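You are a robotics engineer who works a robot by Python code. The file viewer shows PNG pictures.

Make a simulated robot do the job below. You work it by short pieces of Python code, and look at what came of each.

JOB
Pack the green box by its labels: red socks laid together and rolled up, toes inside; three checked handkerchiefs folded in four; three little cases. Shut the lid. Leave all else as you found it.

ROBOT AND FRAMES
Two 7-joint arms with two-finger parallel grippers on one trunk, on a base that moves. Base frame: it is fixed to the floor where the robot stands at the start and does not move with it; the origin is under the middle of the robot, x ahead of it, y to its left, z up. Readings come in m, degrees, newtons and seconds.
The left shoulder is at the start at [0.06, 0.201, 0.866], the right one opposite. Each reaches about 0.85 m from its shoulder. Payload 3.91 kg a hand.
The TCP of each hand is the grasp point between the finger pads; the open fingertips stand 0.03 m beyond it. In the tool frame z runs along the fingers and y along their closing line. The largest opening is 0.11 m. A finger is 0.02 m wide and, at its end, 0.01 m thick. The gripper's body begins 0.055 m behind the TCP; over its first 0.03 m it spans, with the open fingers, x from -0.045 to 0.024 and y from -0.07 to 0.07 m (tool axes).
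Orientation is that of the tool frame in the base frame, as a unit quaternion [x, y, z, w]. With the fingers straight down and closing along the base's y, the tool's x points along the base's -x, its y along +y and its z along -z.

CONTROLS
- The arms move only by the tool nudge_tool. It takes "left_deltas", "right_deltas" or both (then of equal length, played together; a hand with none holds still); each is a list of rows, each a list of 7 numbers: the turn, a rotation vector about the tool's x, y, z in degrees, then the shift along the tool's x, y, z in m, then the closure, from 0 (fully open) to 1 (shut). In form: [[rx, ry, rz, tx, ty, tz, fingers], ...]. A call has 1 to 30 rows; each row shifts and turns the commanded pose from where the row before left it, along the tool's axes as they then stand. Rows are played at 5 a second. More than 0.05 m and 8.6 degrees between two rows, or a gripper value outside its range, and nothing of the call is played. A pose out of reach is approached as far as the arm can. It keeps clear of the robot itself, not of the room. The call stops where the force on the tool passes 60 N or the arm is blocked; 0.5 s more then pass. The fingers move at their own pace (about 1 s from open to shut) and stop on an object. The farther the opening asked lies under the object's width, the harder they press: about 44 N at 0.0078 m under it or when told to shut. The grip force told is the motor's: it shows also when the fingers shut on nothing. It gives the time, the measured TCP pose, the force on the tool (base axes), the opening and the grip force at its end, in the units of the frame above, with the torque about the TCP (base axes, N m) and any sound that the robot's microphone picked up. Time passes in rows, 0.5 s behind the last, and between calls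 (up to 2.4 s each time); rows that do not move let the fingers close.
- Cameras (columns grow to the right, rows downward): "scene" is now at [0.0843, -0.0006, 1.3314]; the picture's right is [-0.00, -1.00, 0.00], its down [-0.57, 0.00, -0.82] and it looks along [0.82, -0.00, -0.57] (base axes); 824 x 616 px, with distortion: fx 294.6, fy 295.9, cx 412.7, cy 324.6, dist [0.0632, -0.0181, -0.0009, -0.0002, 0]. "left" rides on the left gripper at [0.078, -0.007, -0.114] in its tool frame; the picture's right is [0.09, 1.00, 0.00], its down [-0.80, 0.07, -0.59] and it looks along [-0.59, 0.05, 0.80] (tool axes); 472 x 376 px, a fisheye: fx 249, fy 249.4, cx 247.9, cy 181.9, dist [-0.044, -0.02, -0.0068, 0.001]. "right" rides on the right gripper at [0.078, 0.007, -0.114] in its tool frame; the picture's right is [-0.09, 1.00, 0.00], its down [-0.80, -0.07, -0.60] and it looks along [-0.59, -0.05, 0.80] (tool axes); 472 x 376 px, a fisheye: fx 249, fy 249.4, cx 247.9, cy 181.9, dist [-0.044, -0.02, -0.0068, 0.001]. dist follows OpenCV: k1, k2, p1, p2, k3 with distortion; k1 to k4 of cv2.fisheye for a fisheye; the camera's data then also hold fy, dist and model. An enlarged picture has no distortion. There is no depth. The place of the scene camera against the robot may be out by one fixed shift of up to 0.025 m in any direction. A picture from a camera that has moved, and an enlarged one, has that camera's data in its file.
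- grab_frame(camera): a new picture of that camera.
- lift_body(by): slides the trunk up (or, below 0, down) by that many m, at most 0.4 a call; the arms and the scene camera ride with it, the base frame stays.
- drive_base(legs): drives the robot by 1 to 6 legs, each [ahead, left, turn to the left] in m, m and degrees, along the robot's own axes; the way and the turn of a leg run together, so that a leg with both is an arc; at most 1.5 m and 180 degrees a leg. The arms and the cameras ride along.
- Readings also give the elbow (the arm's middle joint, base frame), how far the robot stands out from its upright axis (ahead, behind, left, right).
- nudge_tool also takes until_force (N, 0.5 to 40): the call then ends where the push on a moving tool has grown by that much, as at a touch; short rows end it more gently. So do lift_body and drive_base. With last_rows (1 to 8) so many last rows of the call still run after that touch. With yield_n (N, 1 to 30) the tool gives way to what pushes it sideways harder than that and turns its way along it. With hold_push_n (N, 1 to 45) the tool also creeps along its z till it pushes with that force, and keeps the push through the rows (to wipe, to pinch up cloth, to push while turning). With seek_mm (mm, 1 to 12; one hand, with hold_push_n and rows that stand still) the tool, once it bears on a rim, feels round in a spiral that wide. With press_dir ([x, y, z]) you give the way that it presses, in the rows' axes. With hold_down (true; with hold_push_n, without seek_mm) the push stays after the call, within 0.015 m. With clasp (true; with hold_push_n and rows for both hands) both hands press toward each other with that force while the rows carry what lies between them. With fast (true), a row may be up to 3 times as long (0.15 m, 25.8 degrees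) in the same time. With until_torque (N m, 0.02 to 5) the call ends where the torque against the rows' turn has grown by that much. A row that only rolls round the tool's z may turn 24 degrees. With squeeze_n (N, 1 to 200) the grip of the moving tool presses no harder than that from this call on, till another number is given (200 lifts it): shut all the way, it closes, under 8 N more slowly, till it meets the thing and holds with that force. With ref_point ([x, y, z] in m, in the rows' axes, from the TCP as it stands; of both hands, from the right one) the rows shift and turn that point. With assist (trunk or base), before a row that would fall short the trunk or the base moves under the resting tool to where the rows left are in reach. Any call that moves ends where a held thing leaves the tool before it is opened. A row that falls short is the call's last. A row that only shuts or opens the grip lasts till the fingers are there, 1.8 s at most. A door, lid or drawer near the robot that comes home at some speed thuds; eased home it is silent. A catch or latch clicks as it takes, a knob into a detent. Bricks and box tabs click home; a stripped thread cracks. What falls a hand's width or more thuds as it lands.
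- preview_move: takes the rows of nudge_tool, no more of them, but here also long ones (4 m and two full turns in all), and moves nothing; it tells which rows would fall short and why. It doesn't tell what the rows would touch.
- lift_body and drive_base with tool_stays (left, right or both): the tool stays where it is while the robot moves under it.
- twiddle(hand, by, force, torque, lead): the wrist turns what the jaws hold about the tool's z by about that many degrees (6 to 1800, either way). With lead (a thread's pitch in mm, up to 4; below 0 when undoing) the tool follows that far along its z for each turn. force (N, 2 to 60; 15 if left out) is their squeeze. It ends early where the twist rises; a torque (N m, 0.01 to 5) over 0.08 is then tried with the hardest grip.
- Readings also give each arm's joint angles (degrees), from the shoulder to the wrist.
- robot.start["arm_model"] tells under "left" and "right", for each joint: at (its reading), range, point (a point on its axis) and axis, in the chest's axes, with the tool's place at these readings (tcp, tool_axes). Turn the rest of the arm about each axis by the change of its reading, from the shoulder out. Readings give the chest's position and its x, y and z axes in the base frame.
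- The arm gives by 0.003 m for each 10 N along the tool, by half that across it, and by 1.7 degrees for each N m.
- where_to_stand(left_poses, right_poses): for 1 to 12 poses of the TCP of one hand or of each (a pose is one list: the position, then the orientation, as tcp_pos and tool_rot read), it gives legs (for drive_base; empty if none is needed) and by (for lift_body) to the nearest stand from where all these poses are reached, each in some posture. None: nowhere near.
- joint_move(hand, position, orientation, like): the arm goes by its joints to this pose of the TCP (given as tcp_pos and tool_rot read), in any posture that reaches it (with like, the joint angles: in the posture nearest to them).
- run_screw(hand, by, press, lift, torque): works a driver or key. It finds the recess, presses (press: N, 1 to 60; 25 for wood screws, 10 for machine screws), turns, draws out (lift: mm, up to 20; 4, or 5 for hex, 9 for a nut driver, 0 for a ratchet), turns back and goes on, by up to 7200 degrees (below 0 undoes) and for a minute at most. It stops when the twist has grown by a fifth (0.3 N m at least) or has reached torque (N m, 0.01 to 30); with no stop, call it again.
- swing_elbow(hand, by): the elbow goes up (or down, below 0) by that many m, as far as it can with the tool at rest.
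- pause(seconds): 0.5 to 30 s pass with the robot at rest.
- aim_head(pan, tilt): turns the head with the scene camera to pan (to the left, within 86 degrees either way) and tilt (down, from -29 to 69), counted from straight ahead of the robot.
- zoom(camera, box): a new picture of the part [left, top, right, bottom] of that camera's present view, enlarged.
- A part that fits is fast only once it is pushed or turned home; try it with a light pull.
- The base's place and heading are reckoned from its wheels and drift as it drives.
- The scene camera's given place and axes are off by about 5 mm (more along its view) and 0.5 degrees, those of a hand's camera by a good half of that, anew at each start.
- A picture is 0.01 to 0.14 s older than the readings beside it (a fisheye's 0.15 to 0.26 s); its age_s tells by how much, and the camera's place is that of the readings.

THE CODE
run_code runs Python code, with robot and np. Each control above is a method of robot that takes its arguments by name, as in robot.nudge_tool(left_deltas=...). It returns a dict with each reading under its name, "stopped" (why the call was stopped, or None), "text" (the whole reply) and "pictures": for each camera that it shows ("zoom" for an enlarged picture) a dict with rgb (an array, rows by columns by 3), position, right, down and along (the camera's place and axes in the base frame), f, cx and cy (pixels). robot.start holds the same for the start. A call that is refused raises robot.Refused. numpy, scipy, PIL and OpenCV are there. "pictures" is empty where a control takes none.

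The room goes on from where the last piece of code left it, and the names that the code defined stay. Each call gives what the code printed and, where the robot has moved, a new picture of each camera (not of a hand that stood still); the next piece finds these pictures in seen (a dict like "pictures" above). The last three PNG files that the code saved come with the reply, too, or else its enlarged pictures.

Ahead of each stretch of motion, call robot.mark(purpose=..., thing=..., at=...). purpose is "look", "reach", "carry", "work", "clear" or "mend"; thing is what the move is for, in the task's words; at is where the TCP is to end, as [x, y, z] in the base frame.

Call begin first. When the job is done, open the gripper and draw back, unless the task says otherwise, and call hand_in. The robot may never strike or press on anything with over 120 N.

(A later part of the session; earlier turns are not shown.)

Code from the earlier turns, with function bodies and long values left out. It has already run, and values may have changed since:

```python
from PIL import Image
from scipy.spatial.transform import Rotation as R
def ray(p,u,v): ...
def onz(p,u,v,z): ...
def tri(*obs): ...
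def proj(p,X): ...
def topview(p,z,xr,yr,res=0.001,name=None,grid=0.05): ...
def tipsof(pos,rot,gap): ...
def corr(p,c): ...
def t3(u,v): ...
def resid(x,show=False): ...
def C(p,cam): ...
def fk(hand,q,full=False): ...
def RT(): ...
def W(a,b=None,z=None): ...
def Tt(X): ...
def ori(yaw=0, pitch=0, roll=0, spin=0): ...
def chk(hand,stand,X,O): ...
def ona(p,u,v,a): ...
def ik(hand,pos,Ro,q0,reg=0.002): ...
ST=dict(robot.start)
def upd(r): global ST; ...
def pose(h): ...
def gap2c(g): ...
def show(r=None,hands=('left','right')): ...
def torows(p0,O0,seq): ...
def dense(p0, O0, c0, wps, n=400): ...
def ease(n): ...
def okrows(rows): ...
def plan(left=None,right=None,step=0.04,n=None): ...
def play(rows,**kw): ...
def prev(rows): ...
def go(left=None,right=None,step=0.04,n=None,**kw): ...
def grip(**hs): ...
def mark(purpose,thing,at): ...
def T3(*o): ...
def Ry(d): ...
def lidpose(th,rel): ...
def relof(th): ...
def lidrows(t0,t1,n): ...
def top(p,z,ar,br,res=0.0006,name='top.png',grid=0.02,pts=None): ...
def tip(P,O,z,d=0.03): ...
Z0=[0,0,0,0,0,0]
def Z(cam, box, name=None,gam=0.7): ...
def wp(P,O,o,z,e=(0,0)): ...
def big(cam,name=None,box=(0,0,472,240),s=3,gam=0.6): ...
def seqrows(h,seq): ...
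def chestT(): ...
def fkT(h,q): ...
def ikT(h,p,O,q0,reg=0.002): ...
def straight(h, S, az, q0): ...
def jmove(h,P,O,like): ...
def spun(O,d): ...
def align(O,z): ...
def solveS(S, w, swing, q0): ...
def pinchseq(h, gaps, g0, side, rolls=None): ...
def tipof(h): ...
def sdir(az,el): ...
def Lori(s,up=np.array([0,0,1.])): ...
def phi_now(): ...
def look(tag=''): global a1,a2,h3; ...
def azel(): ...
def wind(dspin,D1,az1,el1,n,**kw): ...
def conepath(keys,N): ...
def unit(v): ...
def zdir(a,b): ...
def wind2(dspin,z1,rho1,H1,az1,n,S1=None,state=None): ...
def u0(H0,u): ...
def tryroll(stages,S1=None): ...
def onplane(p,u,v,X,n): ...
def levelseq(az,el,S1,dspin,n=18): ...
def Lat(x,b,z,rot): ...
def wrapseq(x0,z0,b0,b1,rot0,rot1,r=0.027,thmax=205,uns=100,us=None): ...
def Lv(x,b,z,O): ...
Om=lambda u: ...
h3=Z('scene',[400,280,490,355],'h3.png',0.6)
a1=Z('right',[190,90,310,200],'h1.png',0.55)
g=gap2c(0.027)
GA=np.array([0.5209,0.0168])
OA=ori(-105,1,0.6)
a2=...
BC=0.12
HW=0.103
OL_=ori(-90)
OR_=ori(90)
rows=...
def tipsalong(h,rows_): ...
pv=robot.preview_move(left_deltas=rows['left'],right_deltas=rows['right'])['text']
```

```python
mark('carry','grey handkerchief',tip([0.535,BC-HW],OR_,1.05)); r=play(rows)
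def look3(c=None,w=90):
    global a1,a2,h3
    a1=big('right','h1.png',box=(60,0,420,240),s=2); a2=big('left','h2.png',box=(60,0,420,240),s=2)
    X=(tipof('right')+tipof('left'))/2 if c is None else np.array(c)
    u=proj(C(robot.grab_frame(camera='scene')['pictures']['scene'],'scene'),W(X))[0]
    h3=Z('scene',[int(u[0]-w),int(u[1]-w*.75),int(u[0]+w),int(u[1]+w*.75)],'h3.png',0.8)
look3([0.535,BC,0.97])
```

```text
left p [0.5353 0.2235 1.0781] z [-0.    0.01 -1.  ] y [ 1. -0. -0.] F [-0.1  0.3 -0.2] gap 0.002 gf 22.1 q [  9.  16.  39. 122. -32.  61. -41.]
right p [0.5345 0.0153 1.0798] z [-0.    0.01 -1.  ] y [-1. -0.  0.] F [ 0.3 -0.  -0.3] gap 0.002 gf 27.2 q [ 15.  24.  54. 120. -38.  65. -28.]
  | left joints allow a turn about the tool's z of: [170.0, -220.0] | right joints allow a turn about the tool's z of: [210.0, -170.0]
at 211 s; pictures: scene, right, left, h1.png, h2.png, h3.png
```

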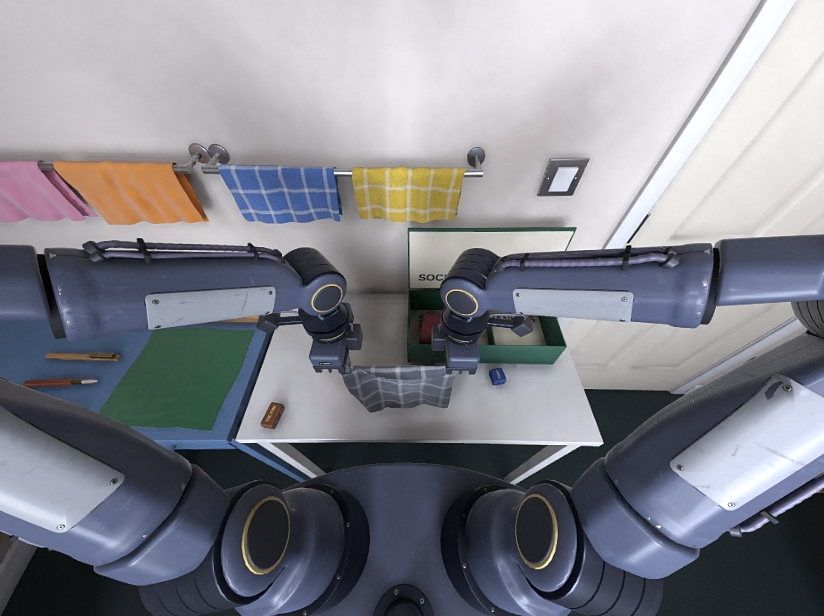

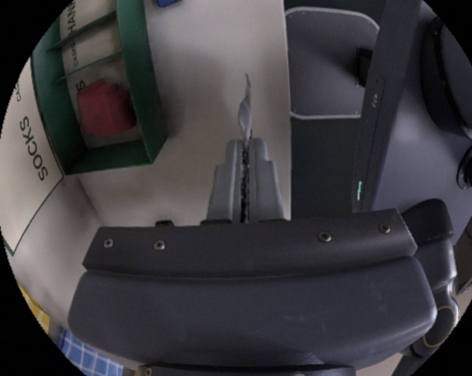

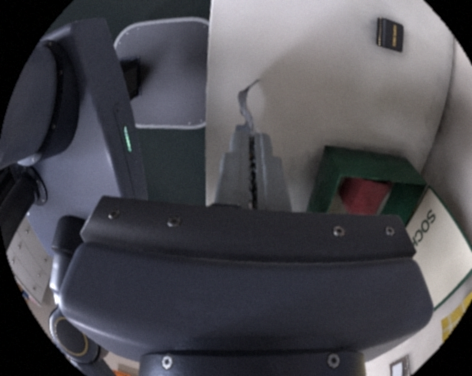

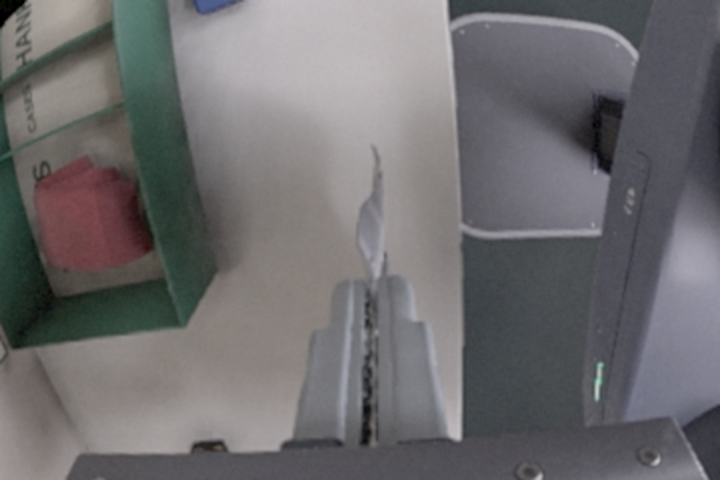

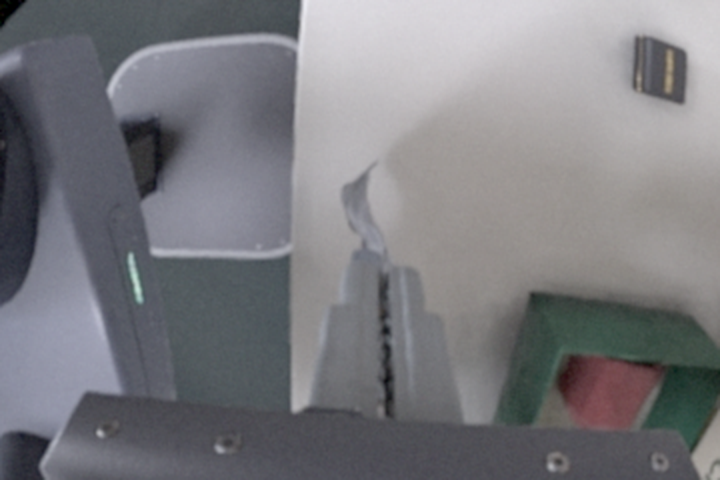

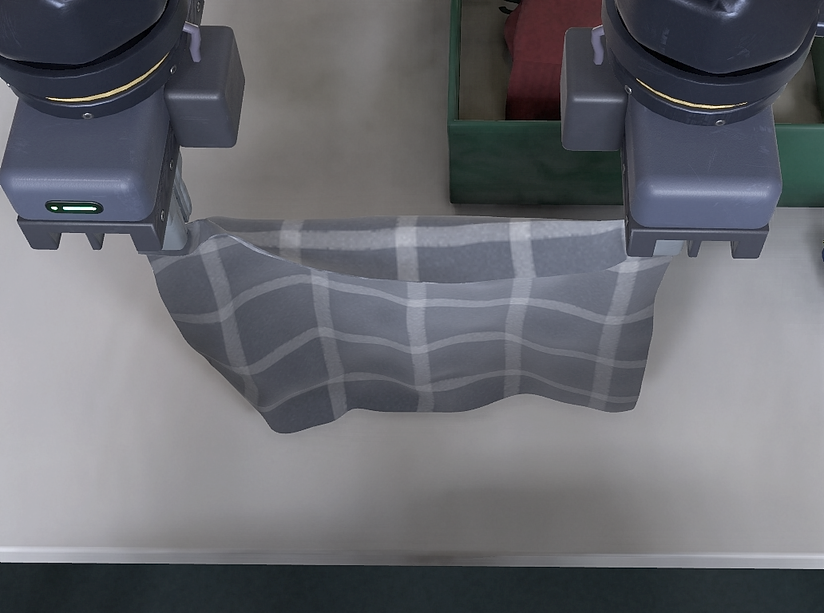

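```python
def two(path,bc,hw,cl=1):
    # path: (a, z, lean); lean>0: hand leans toward the robot
    Lw=[];Rw=[]
    for w in path:
        a,z,ln=w[:3]; c=w[3] if len(w)>3 else cl
        Ol=ori(-90,0,ln); Or=ori(90,0,-ln)
        Lw.append((tip([a,bc+hw],Ol,z),Ol,c)); Rw.append((tip([a,bc-hw],Or,z),Or,c))
    return dict(left=Lw,right=Rw)
HW=0.104
path=[(0.485,1.035,-8),(0.454,1.008,-15),(0.453,0.987,-18),(0.50,0.984,-20),(0.56,0.955,-20),(0.62,0.905,-15),(0.650,0.872,-8)]
rows=plan(**two(path,BC,HW),step=0.017)
pv=robot.preview_move(left_deltas=rows['left'],right_deltas=rows['right'])['text']; print(len(rows['left']),pv)
if 'every row' in pv:
    mark('work','grey handkerchief',tip([0.65,BC-HW],OR_,0.872)); r=play(rows)
    look3([0.57,BC,0.81],80); top(h3,0.802,(0.45,0.70),(-0.04,0.28),0.0004,'h3.png',0.02)
```

```text
22 every row is in reach
left p [0.6547 0.223  0.9017] z [-0.14 -0.01 -0.99] y [ 0.99  0.   -0.14] F [-0.3  0.2  0.3] gap 0.002 gf 22.4 q [  8.  54.  23.  98. -48.  54. -44.]
right p [0.6552 0.0151 0.9017] z [-0.14 -0.   -0.99] y [-0.99  0.    0.14] F [ 0.3 -0.3 -0.4] gap 0.002 gf 26.9 q [ 12.  60.  35.  97. -58.  61. -33.]
  | left joints allow a turn about the tool's z of: [140.0, -300.0] | right joints allow a turn about the tool's z of: [290.0, -140.0]
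at 216 s; pictures: scene, right, left, h1.png, h2.png, h3.png
```

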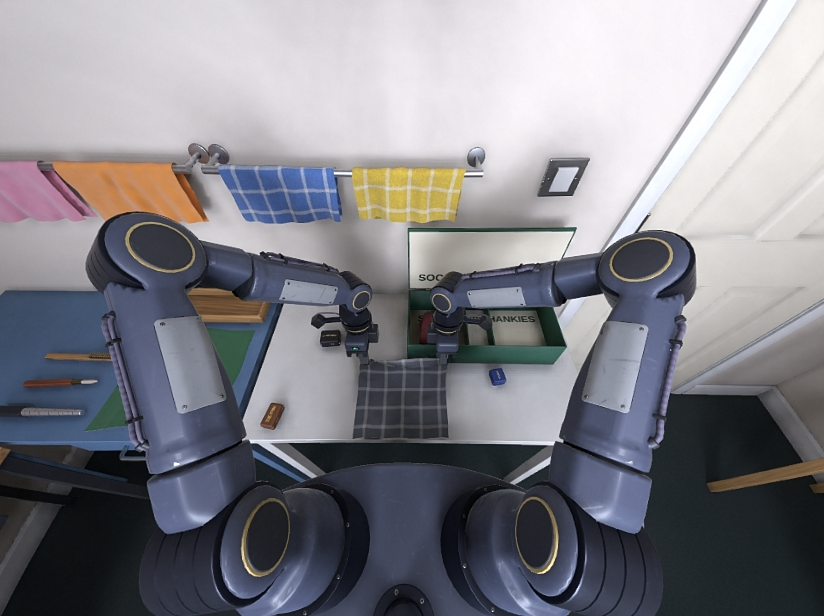

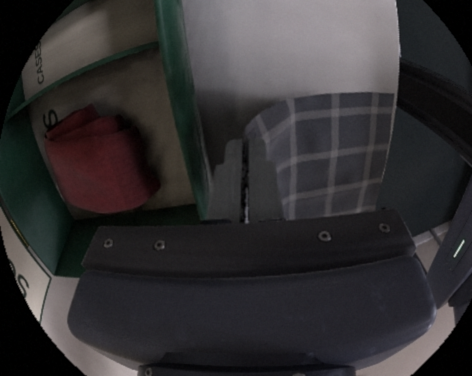

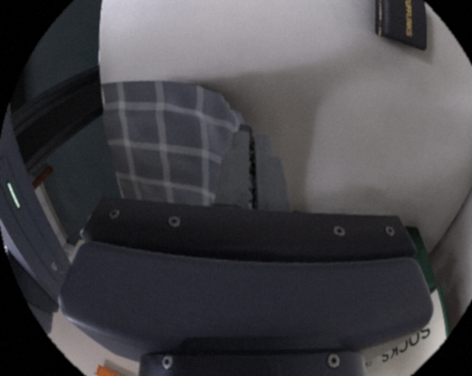

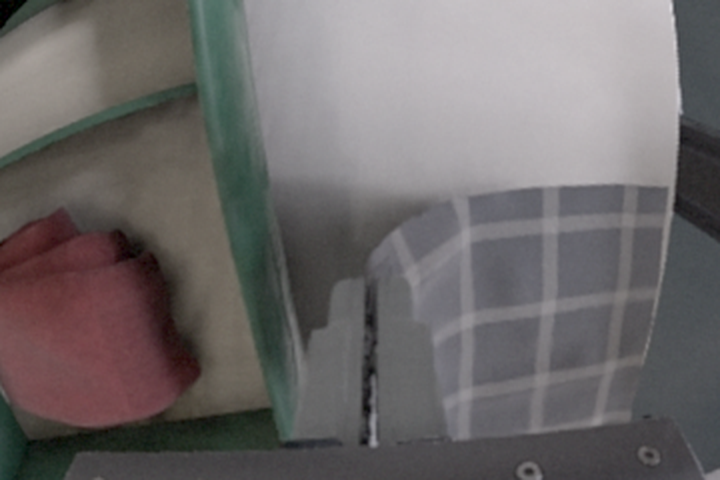

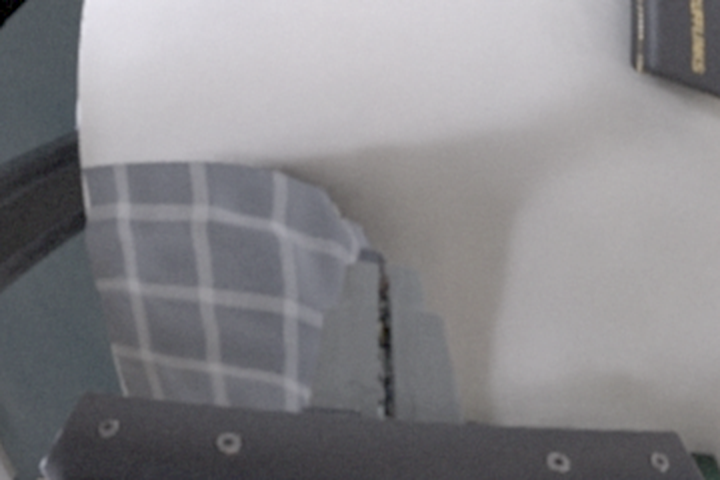

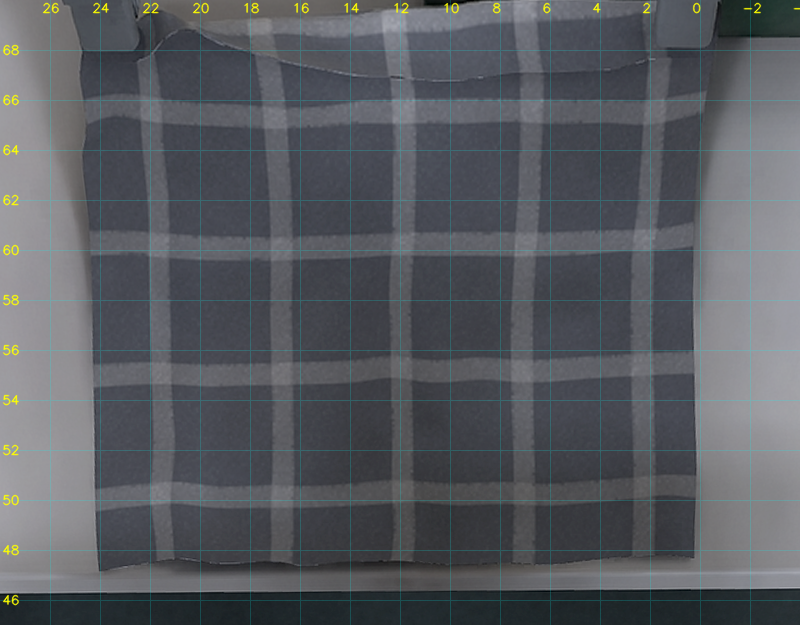

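```python
import inspect
print(tipof('left'),tipof('right'))
print(ST.keys())
```

```text
[0.6504 0.2228 0.872 ] [0.6511 0.0151 0.872 ]
dict_keys(['stopped', 'text', 't', 'left_tcp_pos', 'left_tool_rot', 'left_contact_force', 'left_torque', 'left_finger_gap', 'left_grip_force', 'left_joint angles', 'left_elbow', 'right_tcp_pos', 'right_tool_rot', 'right_contact_force', 'right_torque', 'right_finger_gap', 'right_grip_force', 'right_joint angles', 'right_elbow', 'trunk travel left (down, up)', 'robot x, y, heading', 'stands out', 'chest position', 'chest axes', 'head pan, tilt', 'pictures', 'arm_model', "right joints allow a turn about the tool's z of", 'left_mean force', 'right_mean force', "left joints allow a turn about the tool's z of", 'stopped in row 6 (left hand)', 'stopped in row 5 (right hand)', 'stopped in row 4 (left hand)'])
at 216 s; pictures: none, as the robot has not moved
```

```python
s=big('scene','s.png',box=None,s=2,gam=0.8)
look3([0.58,0.12,0.82],110)
import os
a=Image.open('h1.png'); b=Image.open('h2.png'); c=Image.new('RGB',(a.width*2,a.height)); c.paste(b,(0,0)); c.paste(a,(a.width,0)); c.save('hh.png')
Image.open('s.png').save('s.png'); Image.open('h3.png').save('h3.png')
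```

```text
at 216 s; pictures: hh.png, s.png, h3.png
```

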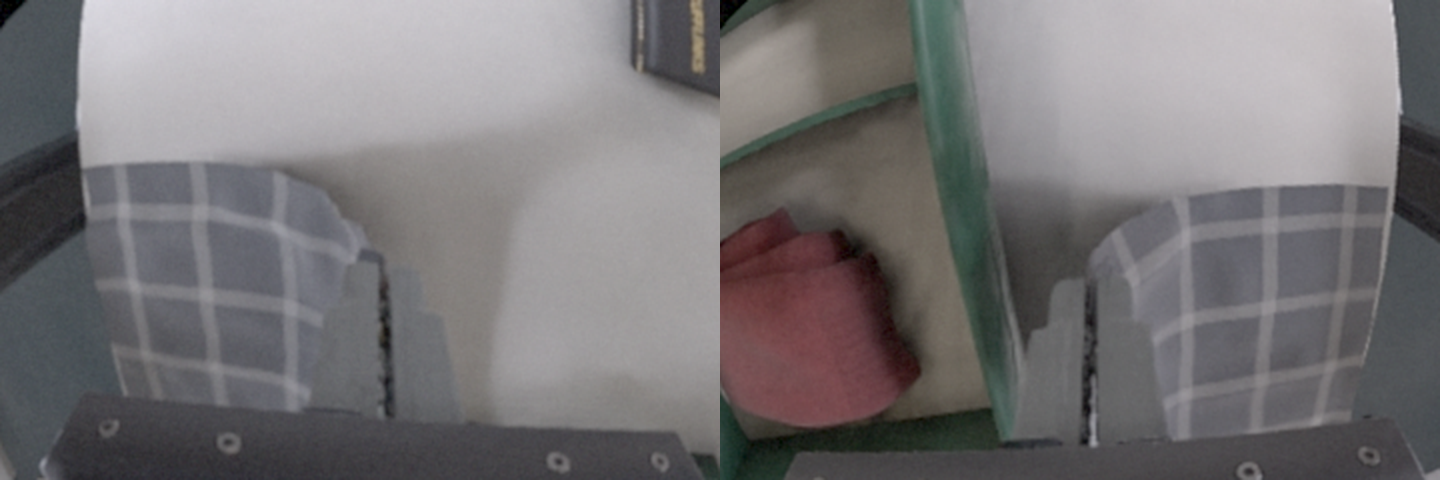

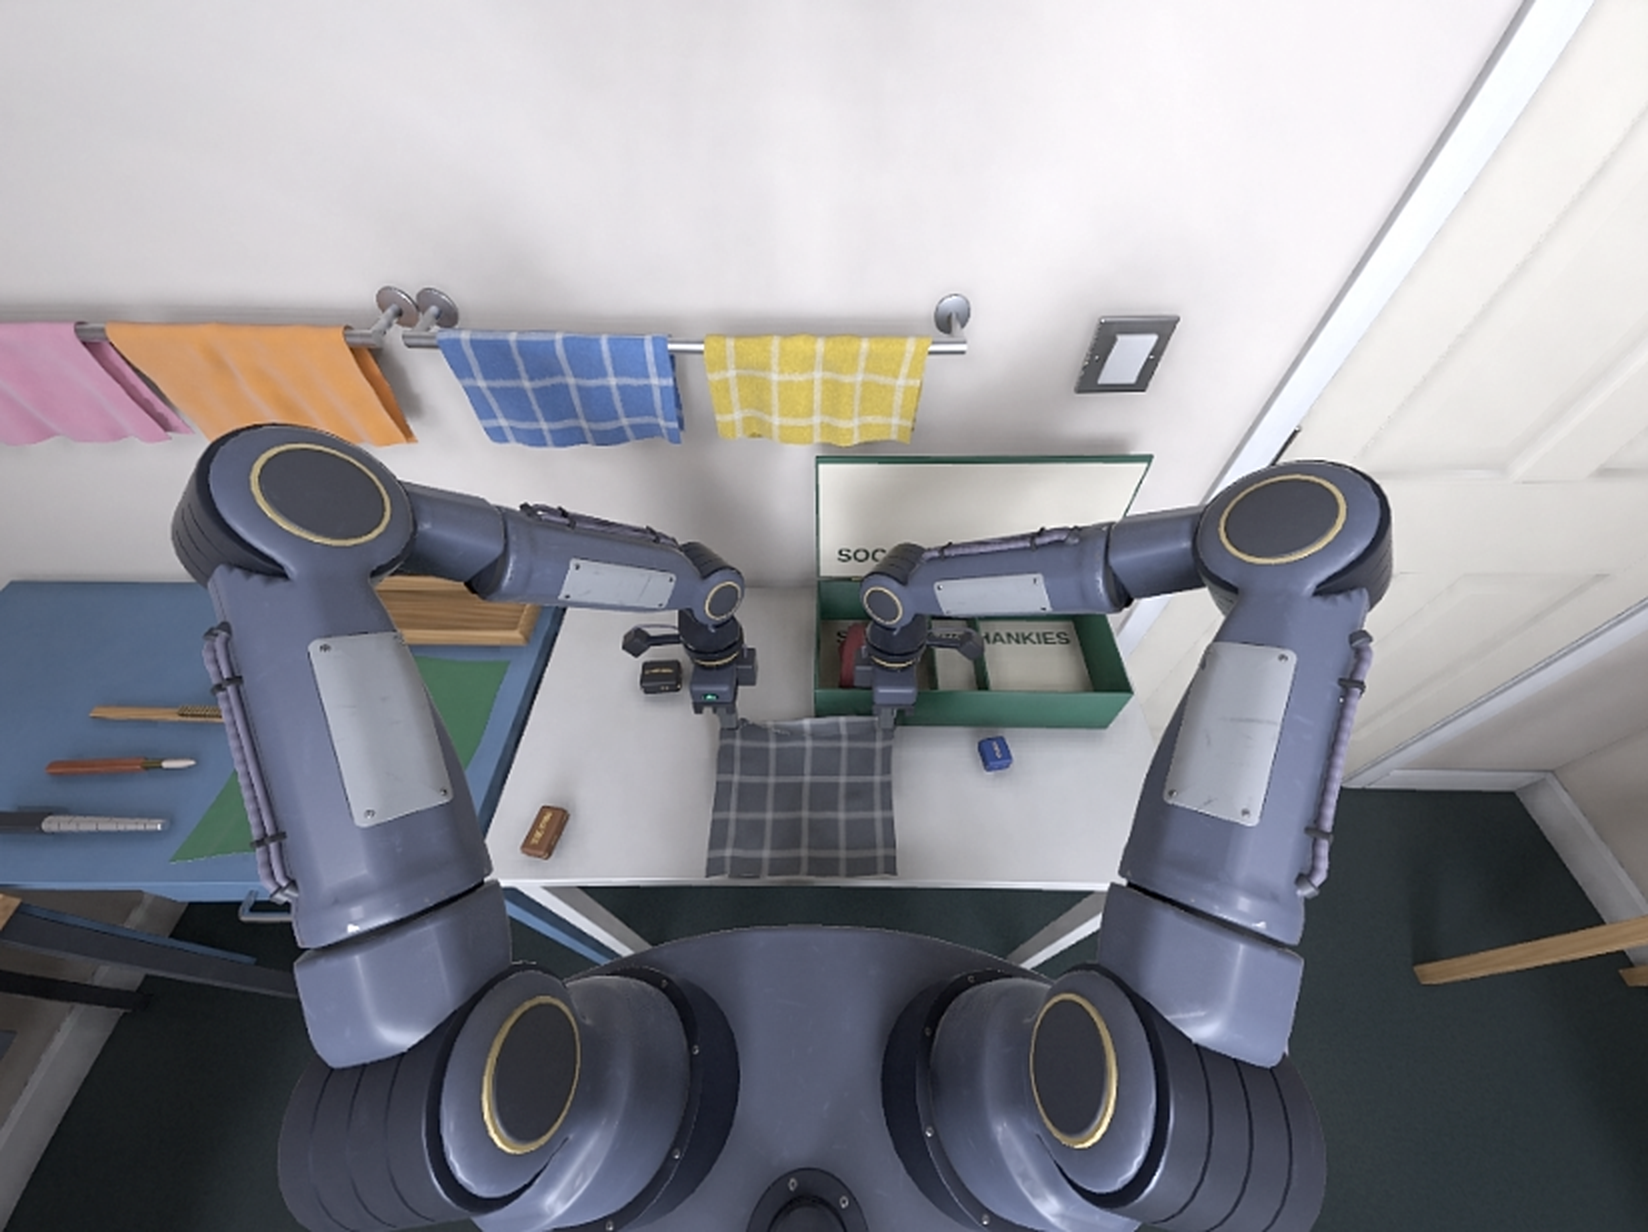

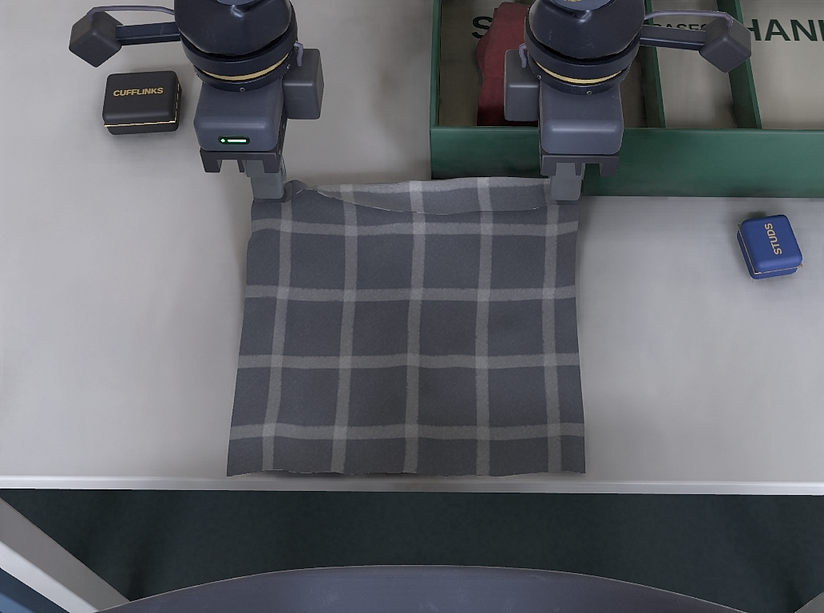

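```python
mark('work','grey checked handkerchief',[0.508,0.12,0.86])
r=go(**two([(0.636,0.858,-5),(0.60,0.861,-2),(0.56,0.858,0),(0.527,0.847,0),(0.509,0.832,0)],BC,HW),step=0.014)
def hh():
    a=Image.open('h1.png'); b=Image.open('h2.png'); c=Image.new('RGB',(a.width*2,a.height)); c.paste(b,(0,0)); c.paste(a,(a.width,0)); c.save('hh.png'); Image.open('h3.png').save('h3.png')
look3([0.55,0.12,0.82],110); hh()
```

```text
left p [0.5089 0.2242 0.8618] z [-0. -0. -1.] y [ 1. -0. -0.] F [0.  0.4 0.2] gap 0.002 gf 22.3 q [ -7.  49.   5. 132. -84.  24.   4.]
right p [0.5086 0.0164 0.8618] z [-0. -0. -1.] y [-1.  0.  0.] F [ 0.1 -0.   0.1] gap 0.002 gf 26.7 q [  3.  56.  24. 130. -88.  39.  12.]
  | left joints allow a turn about the tool's z of: [170.0, -320.0] | right joints allow a turn about the tool's z of: [160.0, -180.0]
at 220 s; pictures: scene, right, left, h2.png, hh.png, h3.png
```

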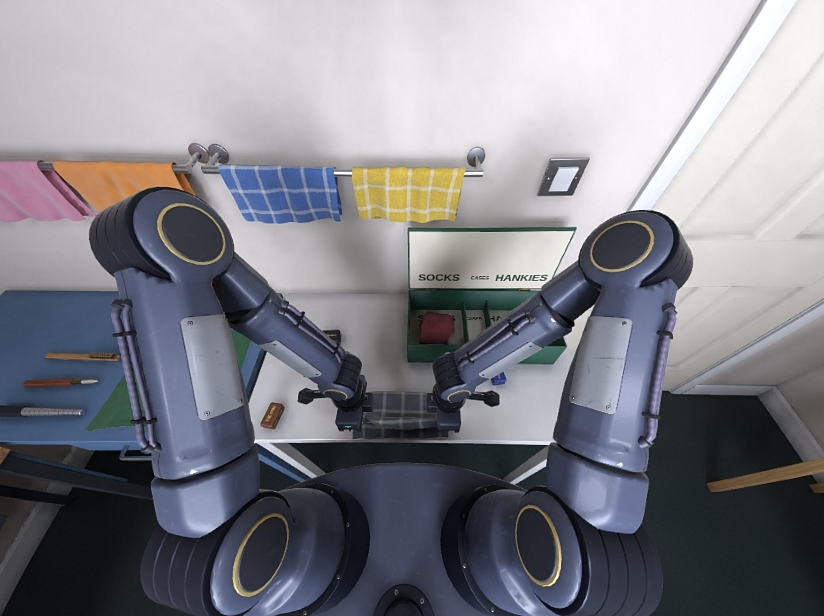

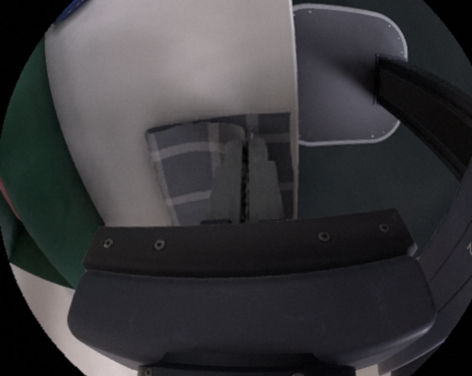

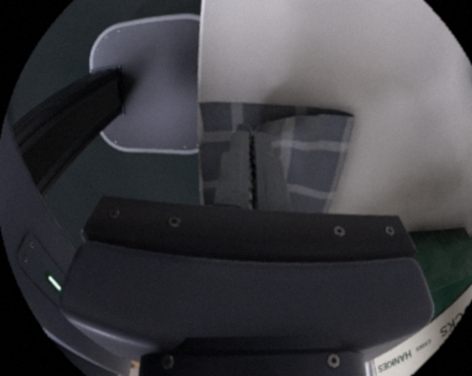

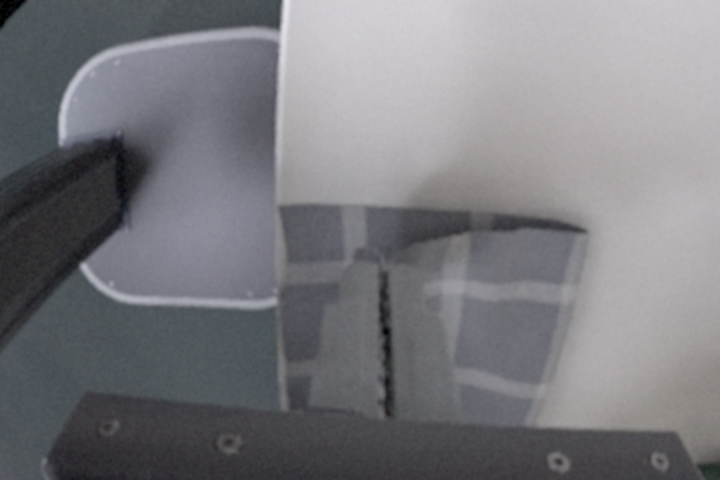

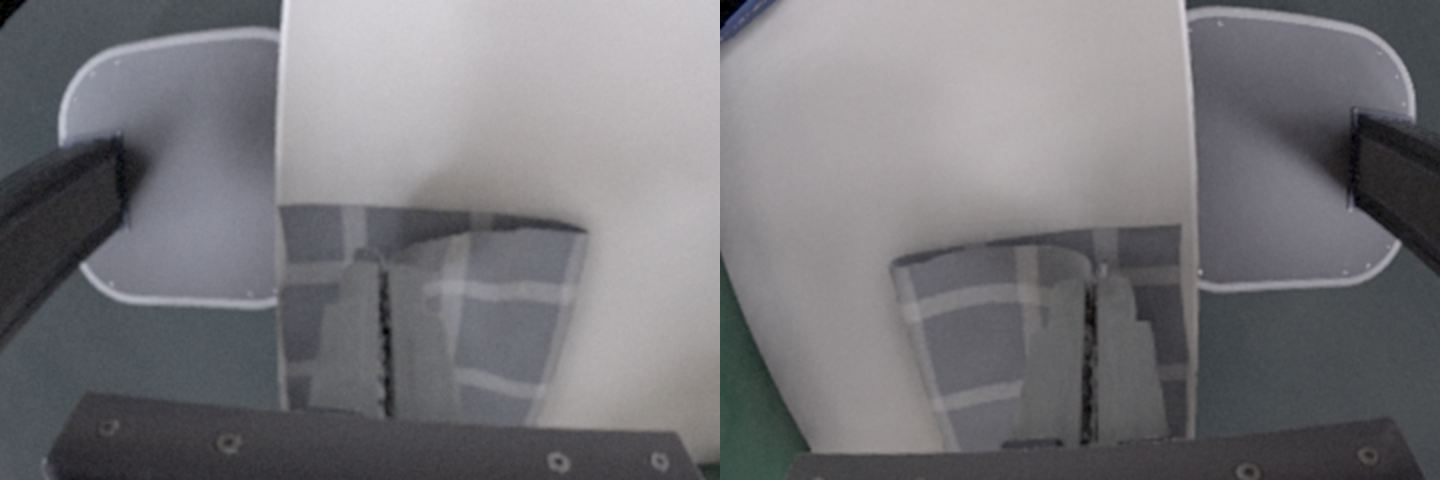

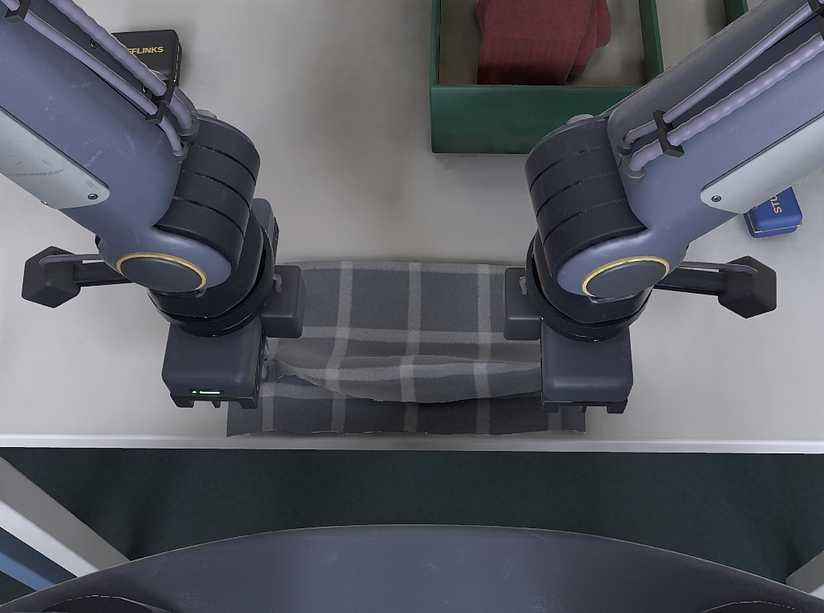

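```python
u=proj(C(robot.grab_frame(camera='scene')['pictures']['scene'],'scene'),W([0.53,0.12,0.81]))[0]
z3=Z('scene',[int(u[0]-66),int(u[1]-49),int(u[0]+66),int(u[1]+49)],'z3.png',0.6)
top(a2,0.802,(0.44,0.64),(0.16,0.30),0.0003,'tl.png',0.01); top(a1,0.802,(0.44,0.64),(-0.06,0.08),0.0003,'tr.png',0.01)
a=Image.open('tl.png'); b=Image.open('tr.png'); c=Image.new('RGB',(a.width+b.width,a.height)); c.paste(a,(0,0)); c.paste(b,(a.width,0)); c=Image.fromarray((255*(np.array(c)/255.)**0.7).astype(np.uint8)); c.save('tt.png'); Image.open('z3.png').save('z3.png')
```

```text
at 220 s; pictures: tr.png, tt.png, z3.png
```

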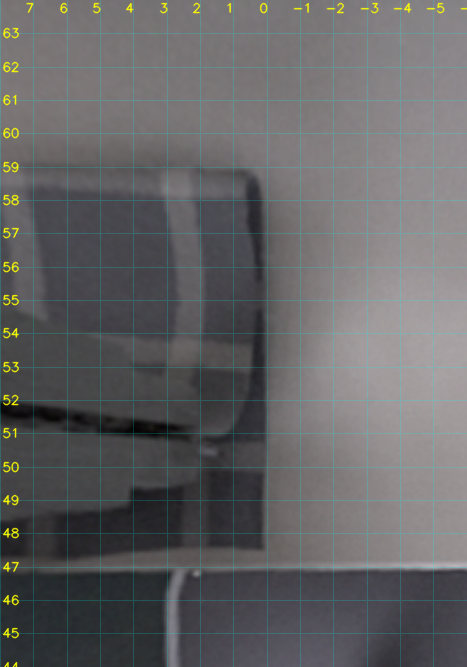

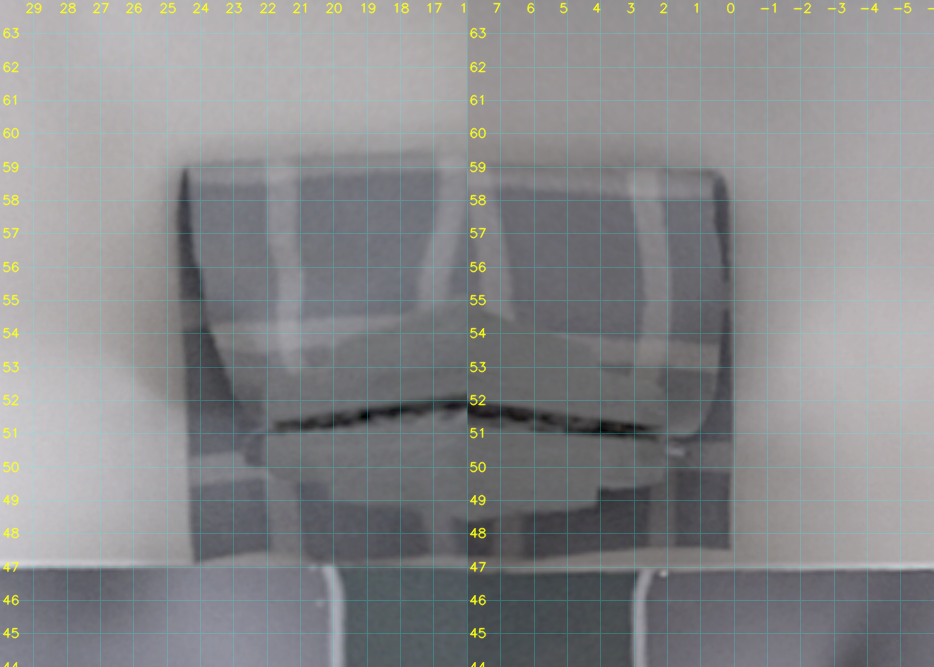

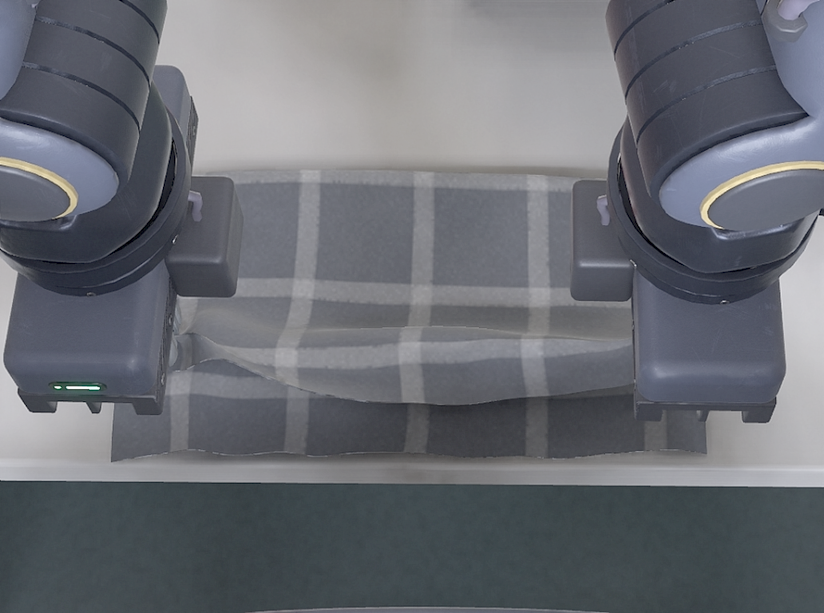

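```python
mark('work','grey checked handkerchief',[0.51,0.12,0.835])
r=go(**two([(0.505,0.82,0),(0.507,0.811,0),(0.511,0.8045,0)],BC,HW),n=6)
look3([0.53,0.12,0.81],70); hh()
```

```text
left p [0.511  0.2242 0.8348] z [ 0. -0. -1.] y [1. 0. 0.] F [-0.5  0.4  0.3] gap 0.002 gf 22.7 q [ -6.  55.   3. 130. -97.  23.  16.]
right p [0.5114 0.016  0.8346] z [ 0. -0. -1.] y [-1.  0. -0.] F [ 0.1  0.1 -0.1] gap 0.002 gf 27.1 q [  2.  61.  20. 128. -95.  38.  17.]
  | left joints allow a turn about the tool's z of: [260.0, -160.0] | right joints allow a turn about the tool's z of: [160.0, -190.0]
at 221 s; pictures: scene, right, left, h2.png, hh.png, h3.png
```

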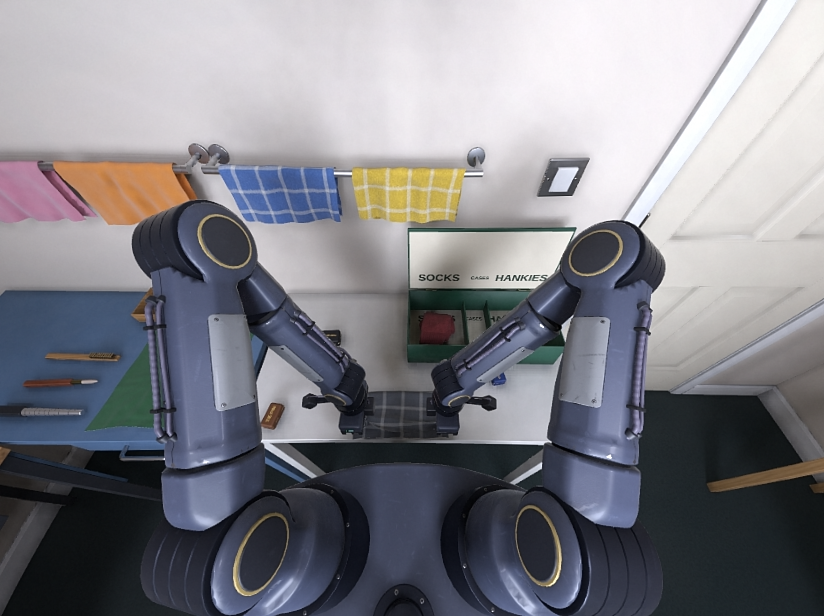

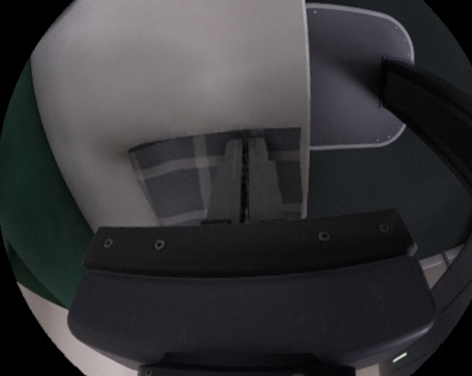

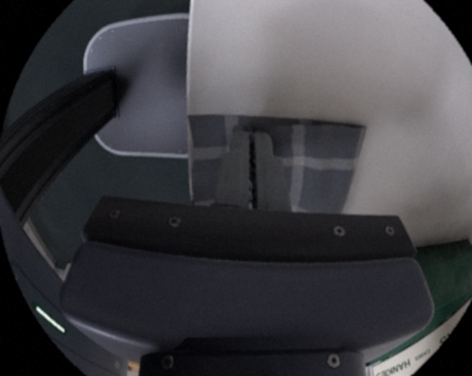

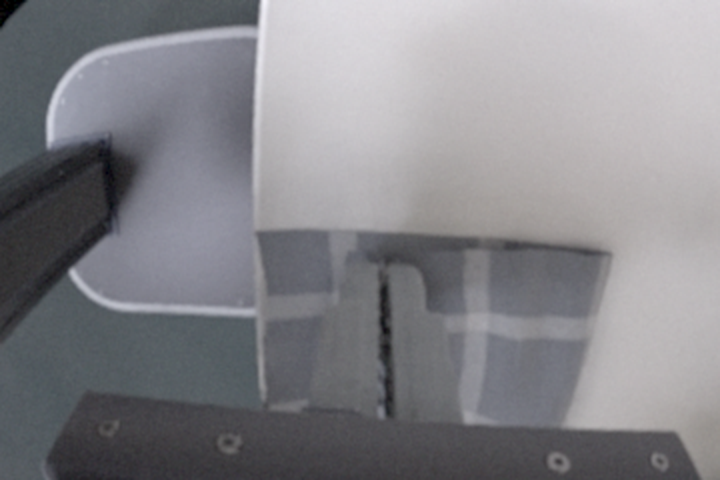

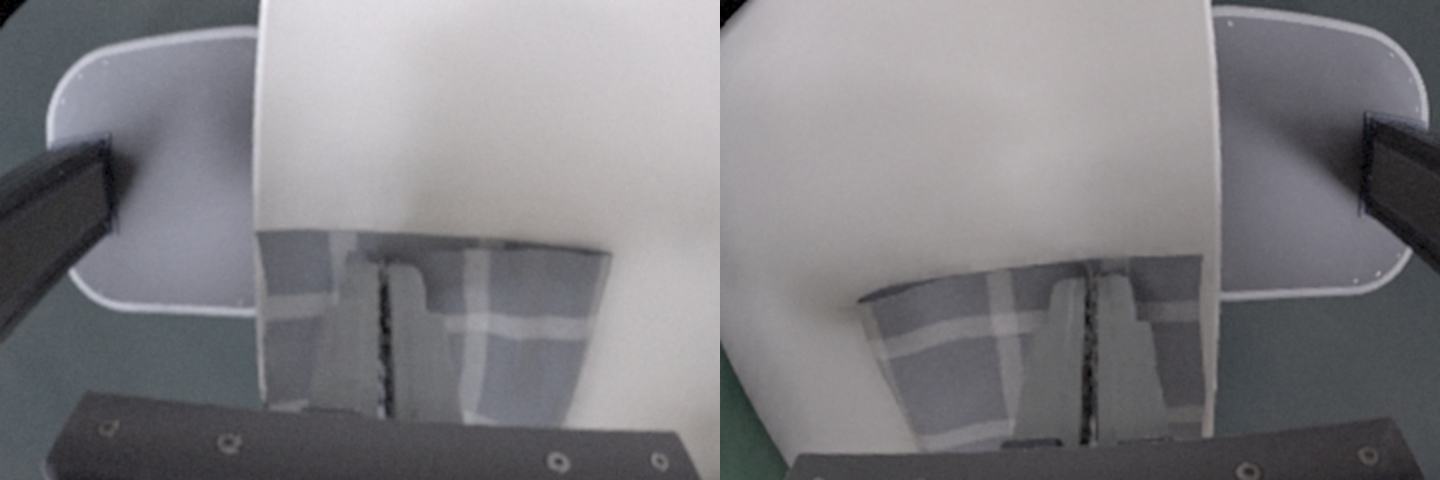

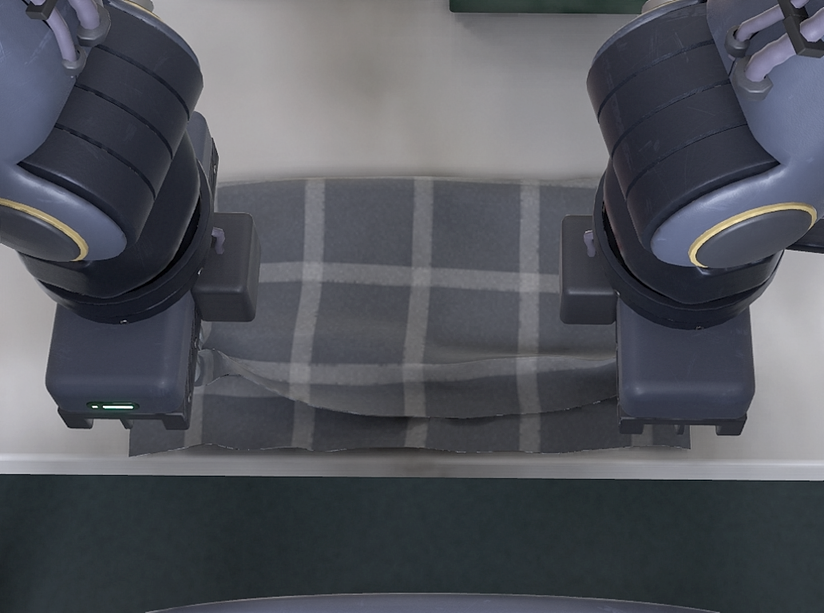

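```python
mark('clear','grey checked handkerchief',[0.50,0.12,0.88])
g=gap2c
def twoseq(path,bc=BC,hw=HW):
    w=two(path,bc,hw); return {h:seqrows(h,w[h]) for h in w}
rows=twoseq([(0.510,0.8032,0,1),(0.505,0.803,0,g(0.013)),(0.500,0.803,0,g(0.024)),(0.495,0.803,0,g(0.035)),(0.491,0.803,0,g(0.044)),(0.491,0.804,0,g(0.044)),(0.491,0.812,0,g(0.044)),(0.492,0.828,0,g(0.044)),(0.495,0.845,0,g(0.044)),(0.497,0.855,0,g(0.044))])
r=play(rows)
look3([0.53,0.12,0.81],70); hh()
```

```text
left p [0.4974 0.2238 0.8849] z [-0.    0.01 -1.  ] y [ 1. -0. -0.] F [0.1 0.3 0.4] gap 0.0441 gf 0.1 q [ -8.  45.   7. 135. -79.  26.   1.]
right p [0.4971 0.0156 0.8852] z [ 0.    0.01 -1.  ] y [-1.   -0.01 -0.  ] F [ 0.3 -0.   0. ] gap 0.0441 gf 0.1 q [  3.  52.  26. 133. -84.  40.  10.]
  | left joints allow a turn about the tool's z of: [170.0, -320.0] | right joints allow a turn about the tool's z of: [300.0, -180.0]
at 224 s; pictures: scene, right, left, h2.png, hh.png, h3.png
```

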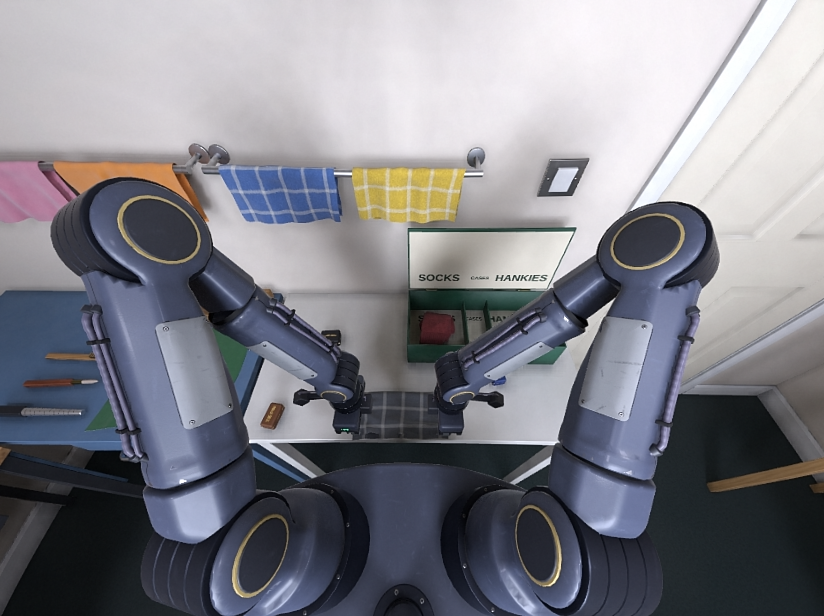

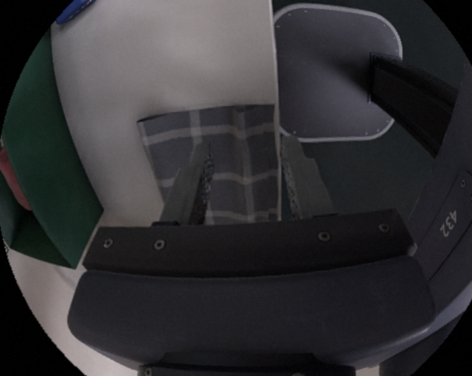

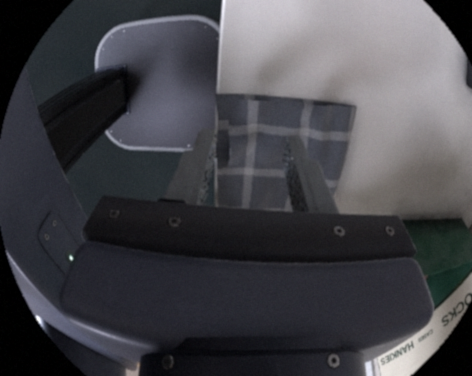

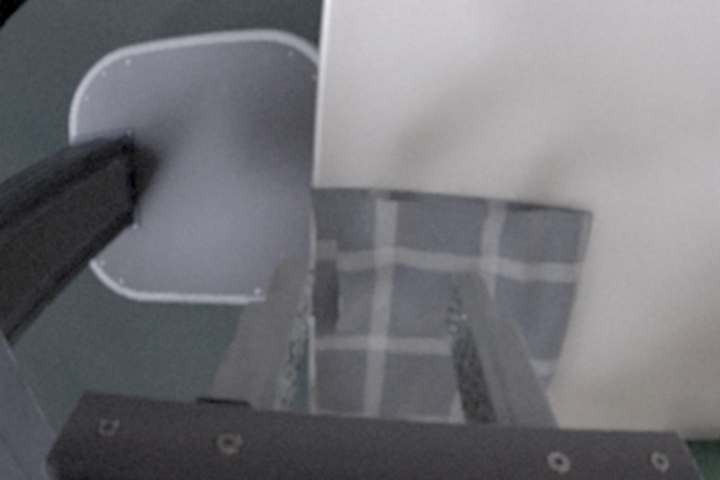

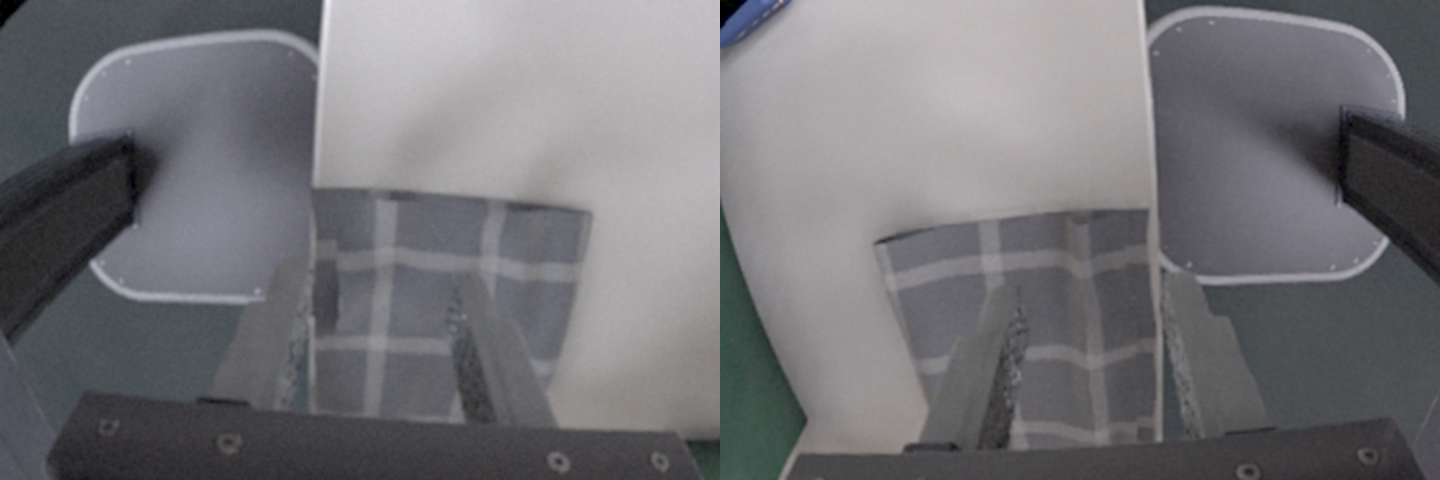

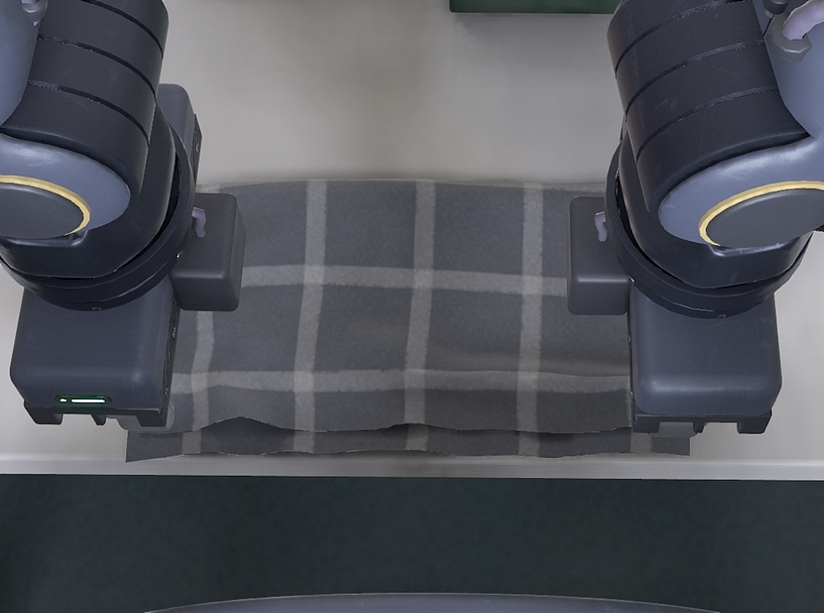

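```python
def sidebyside(names,out,gam=0.7):
    ims=[Image.open(n) for n in names]; c=Image.new('RGB',(sum(i.width for i in ims),max(i.height for i in ims))); x=0
    for i in ims: c.paste(i,(x,0)); x+=i.width
    Image.fromarray((255*(np.array(c)/255.)**gam).astype(np.uint8)).save(out)
top(a2,0.803,(0.44,0.64),(0.13,0.28),0.0003,'tl.png',0.01); top(a1,0.803,(0.44,0.64),(-0.04,0.11),0.0003,'tr.png',0.01)
sidebyside(['tl.png','tr.png'],'tt.png')
top(h3,0.803,(0.44,0.64),(-0.04,0.28),0.0003,'ts.png',0.01)
```

```text
at 224 s; pictures: tr.png, tt.png, ts.png
```

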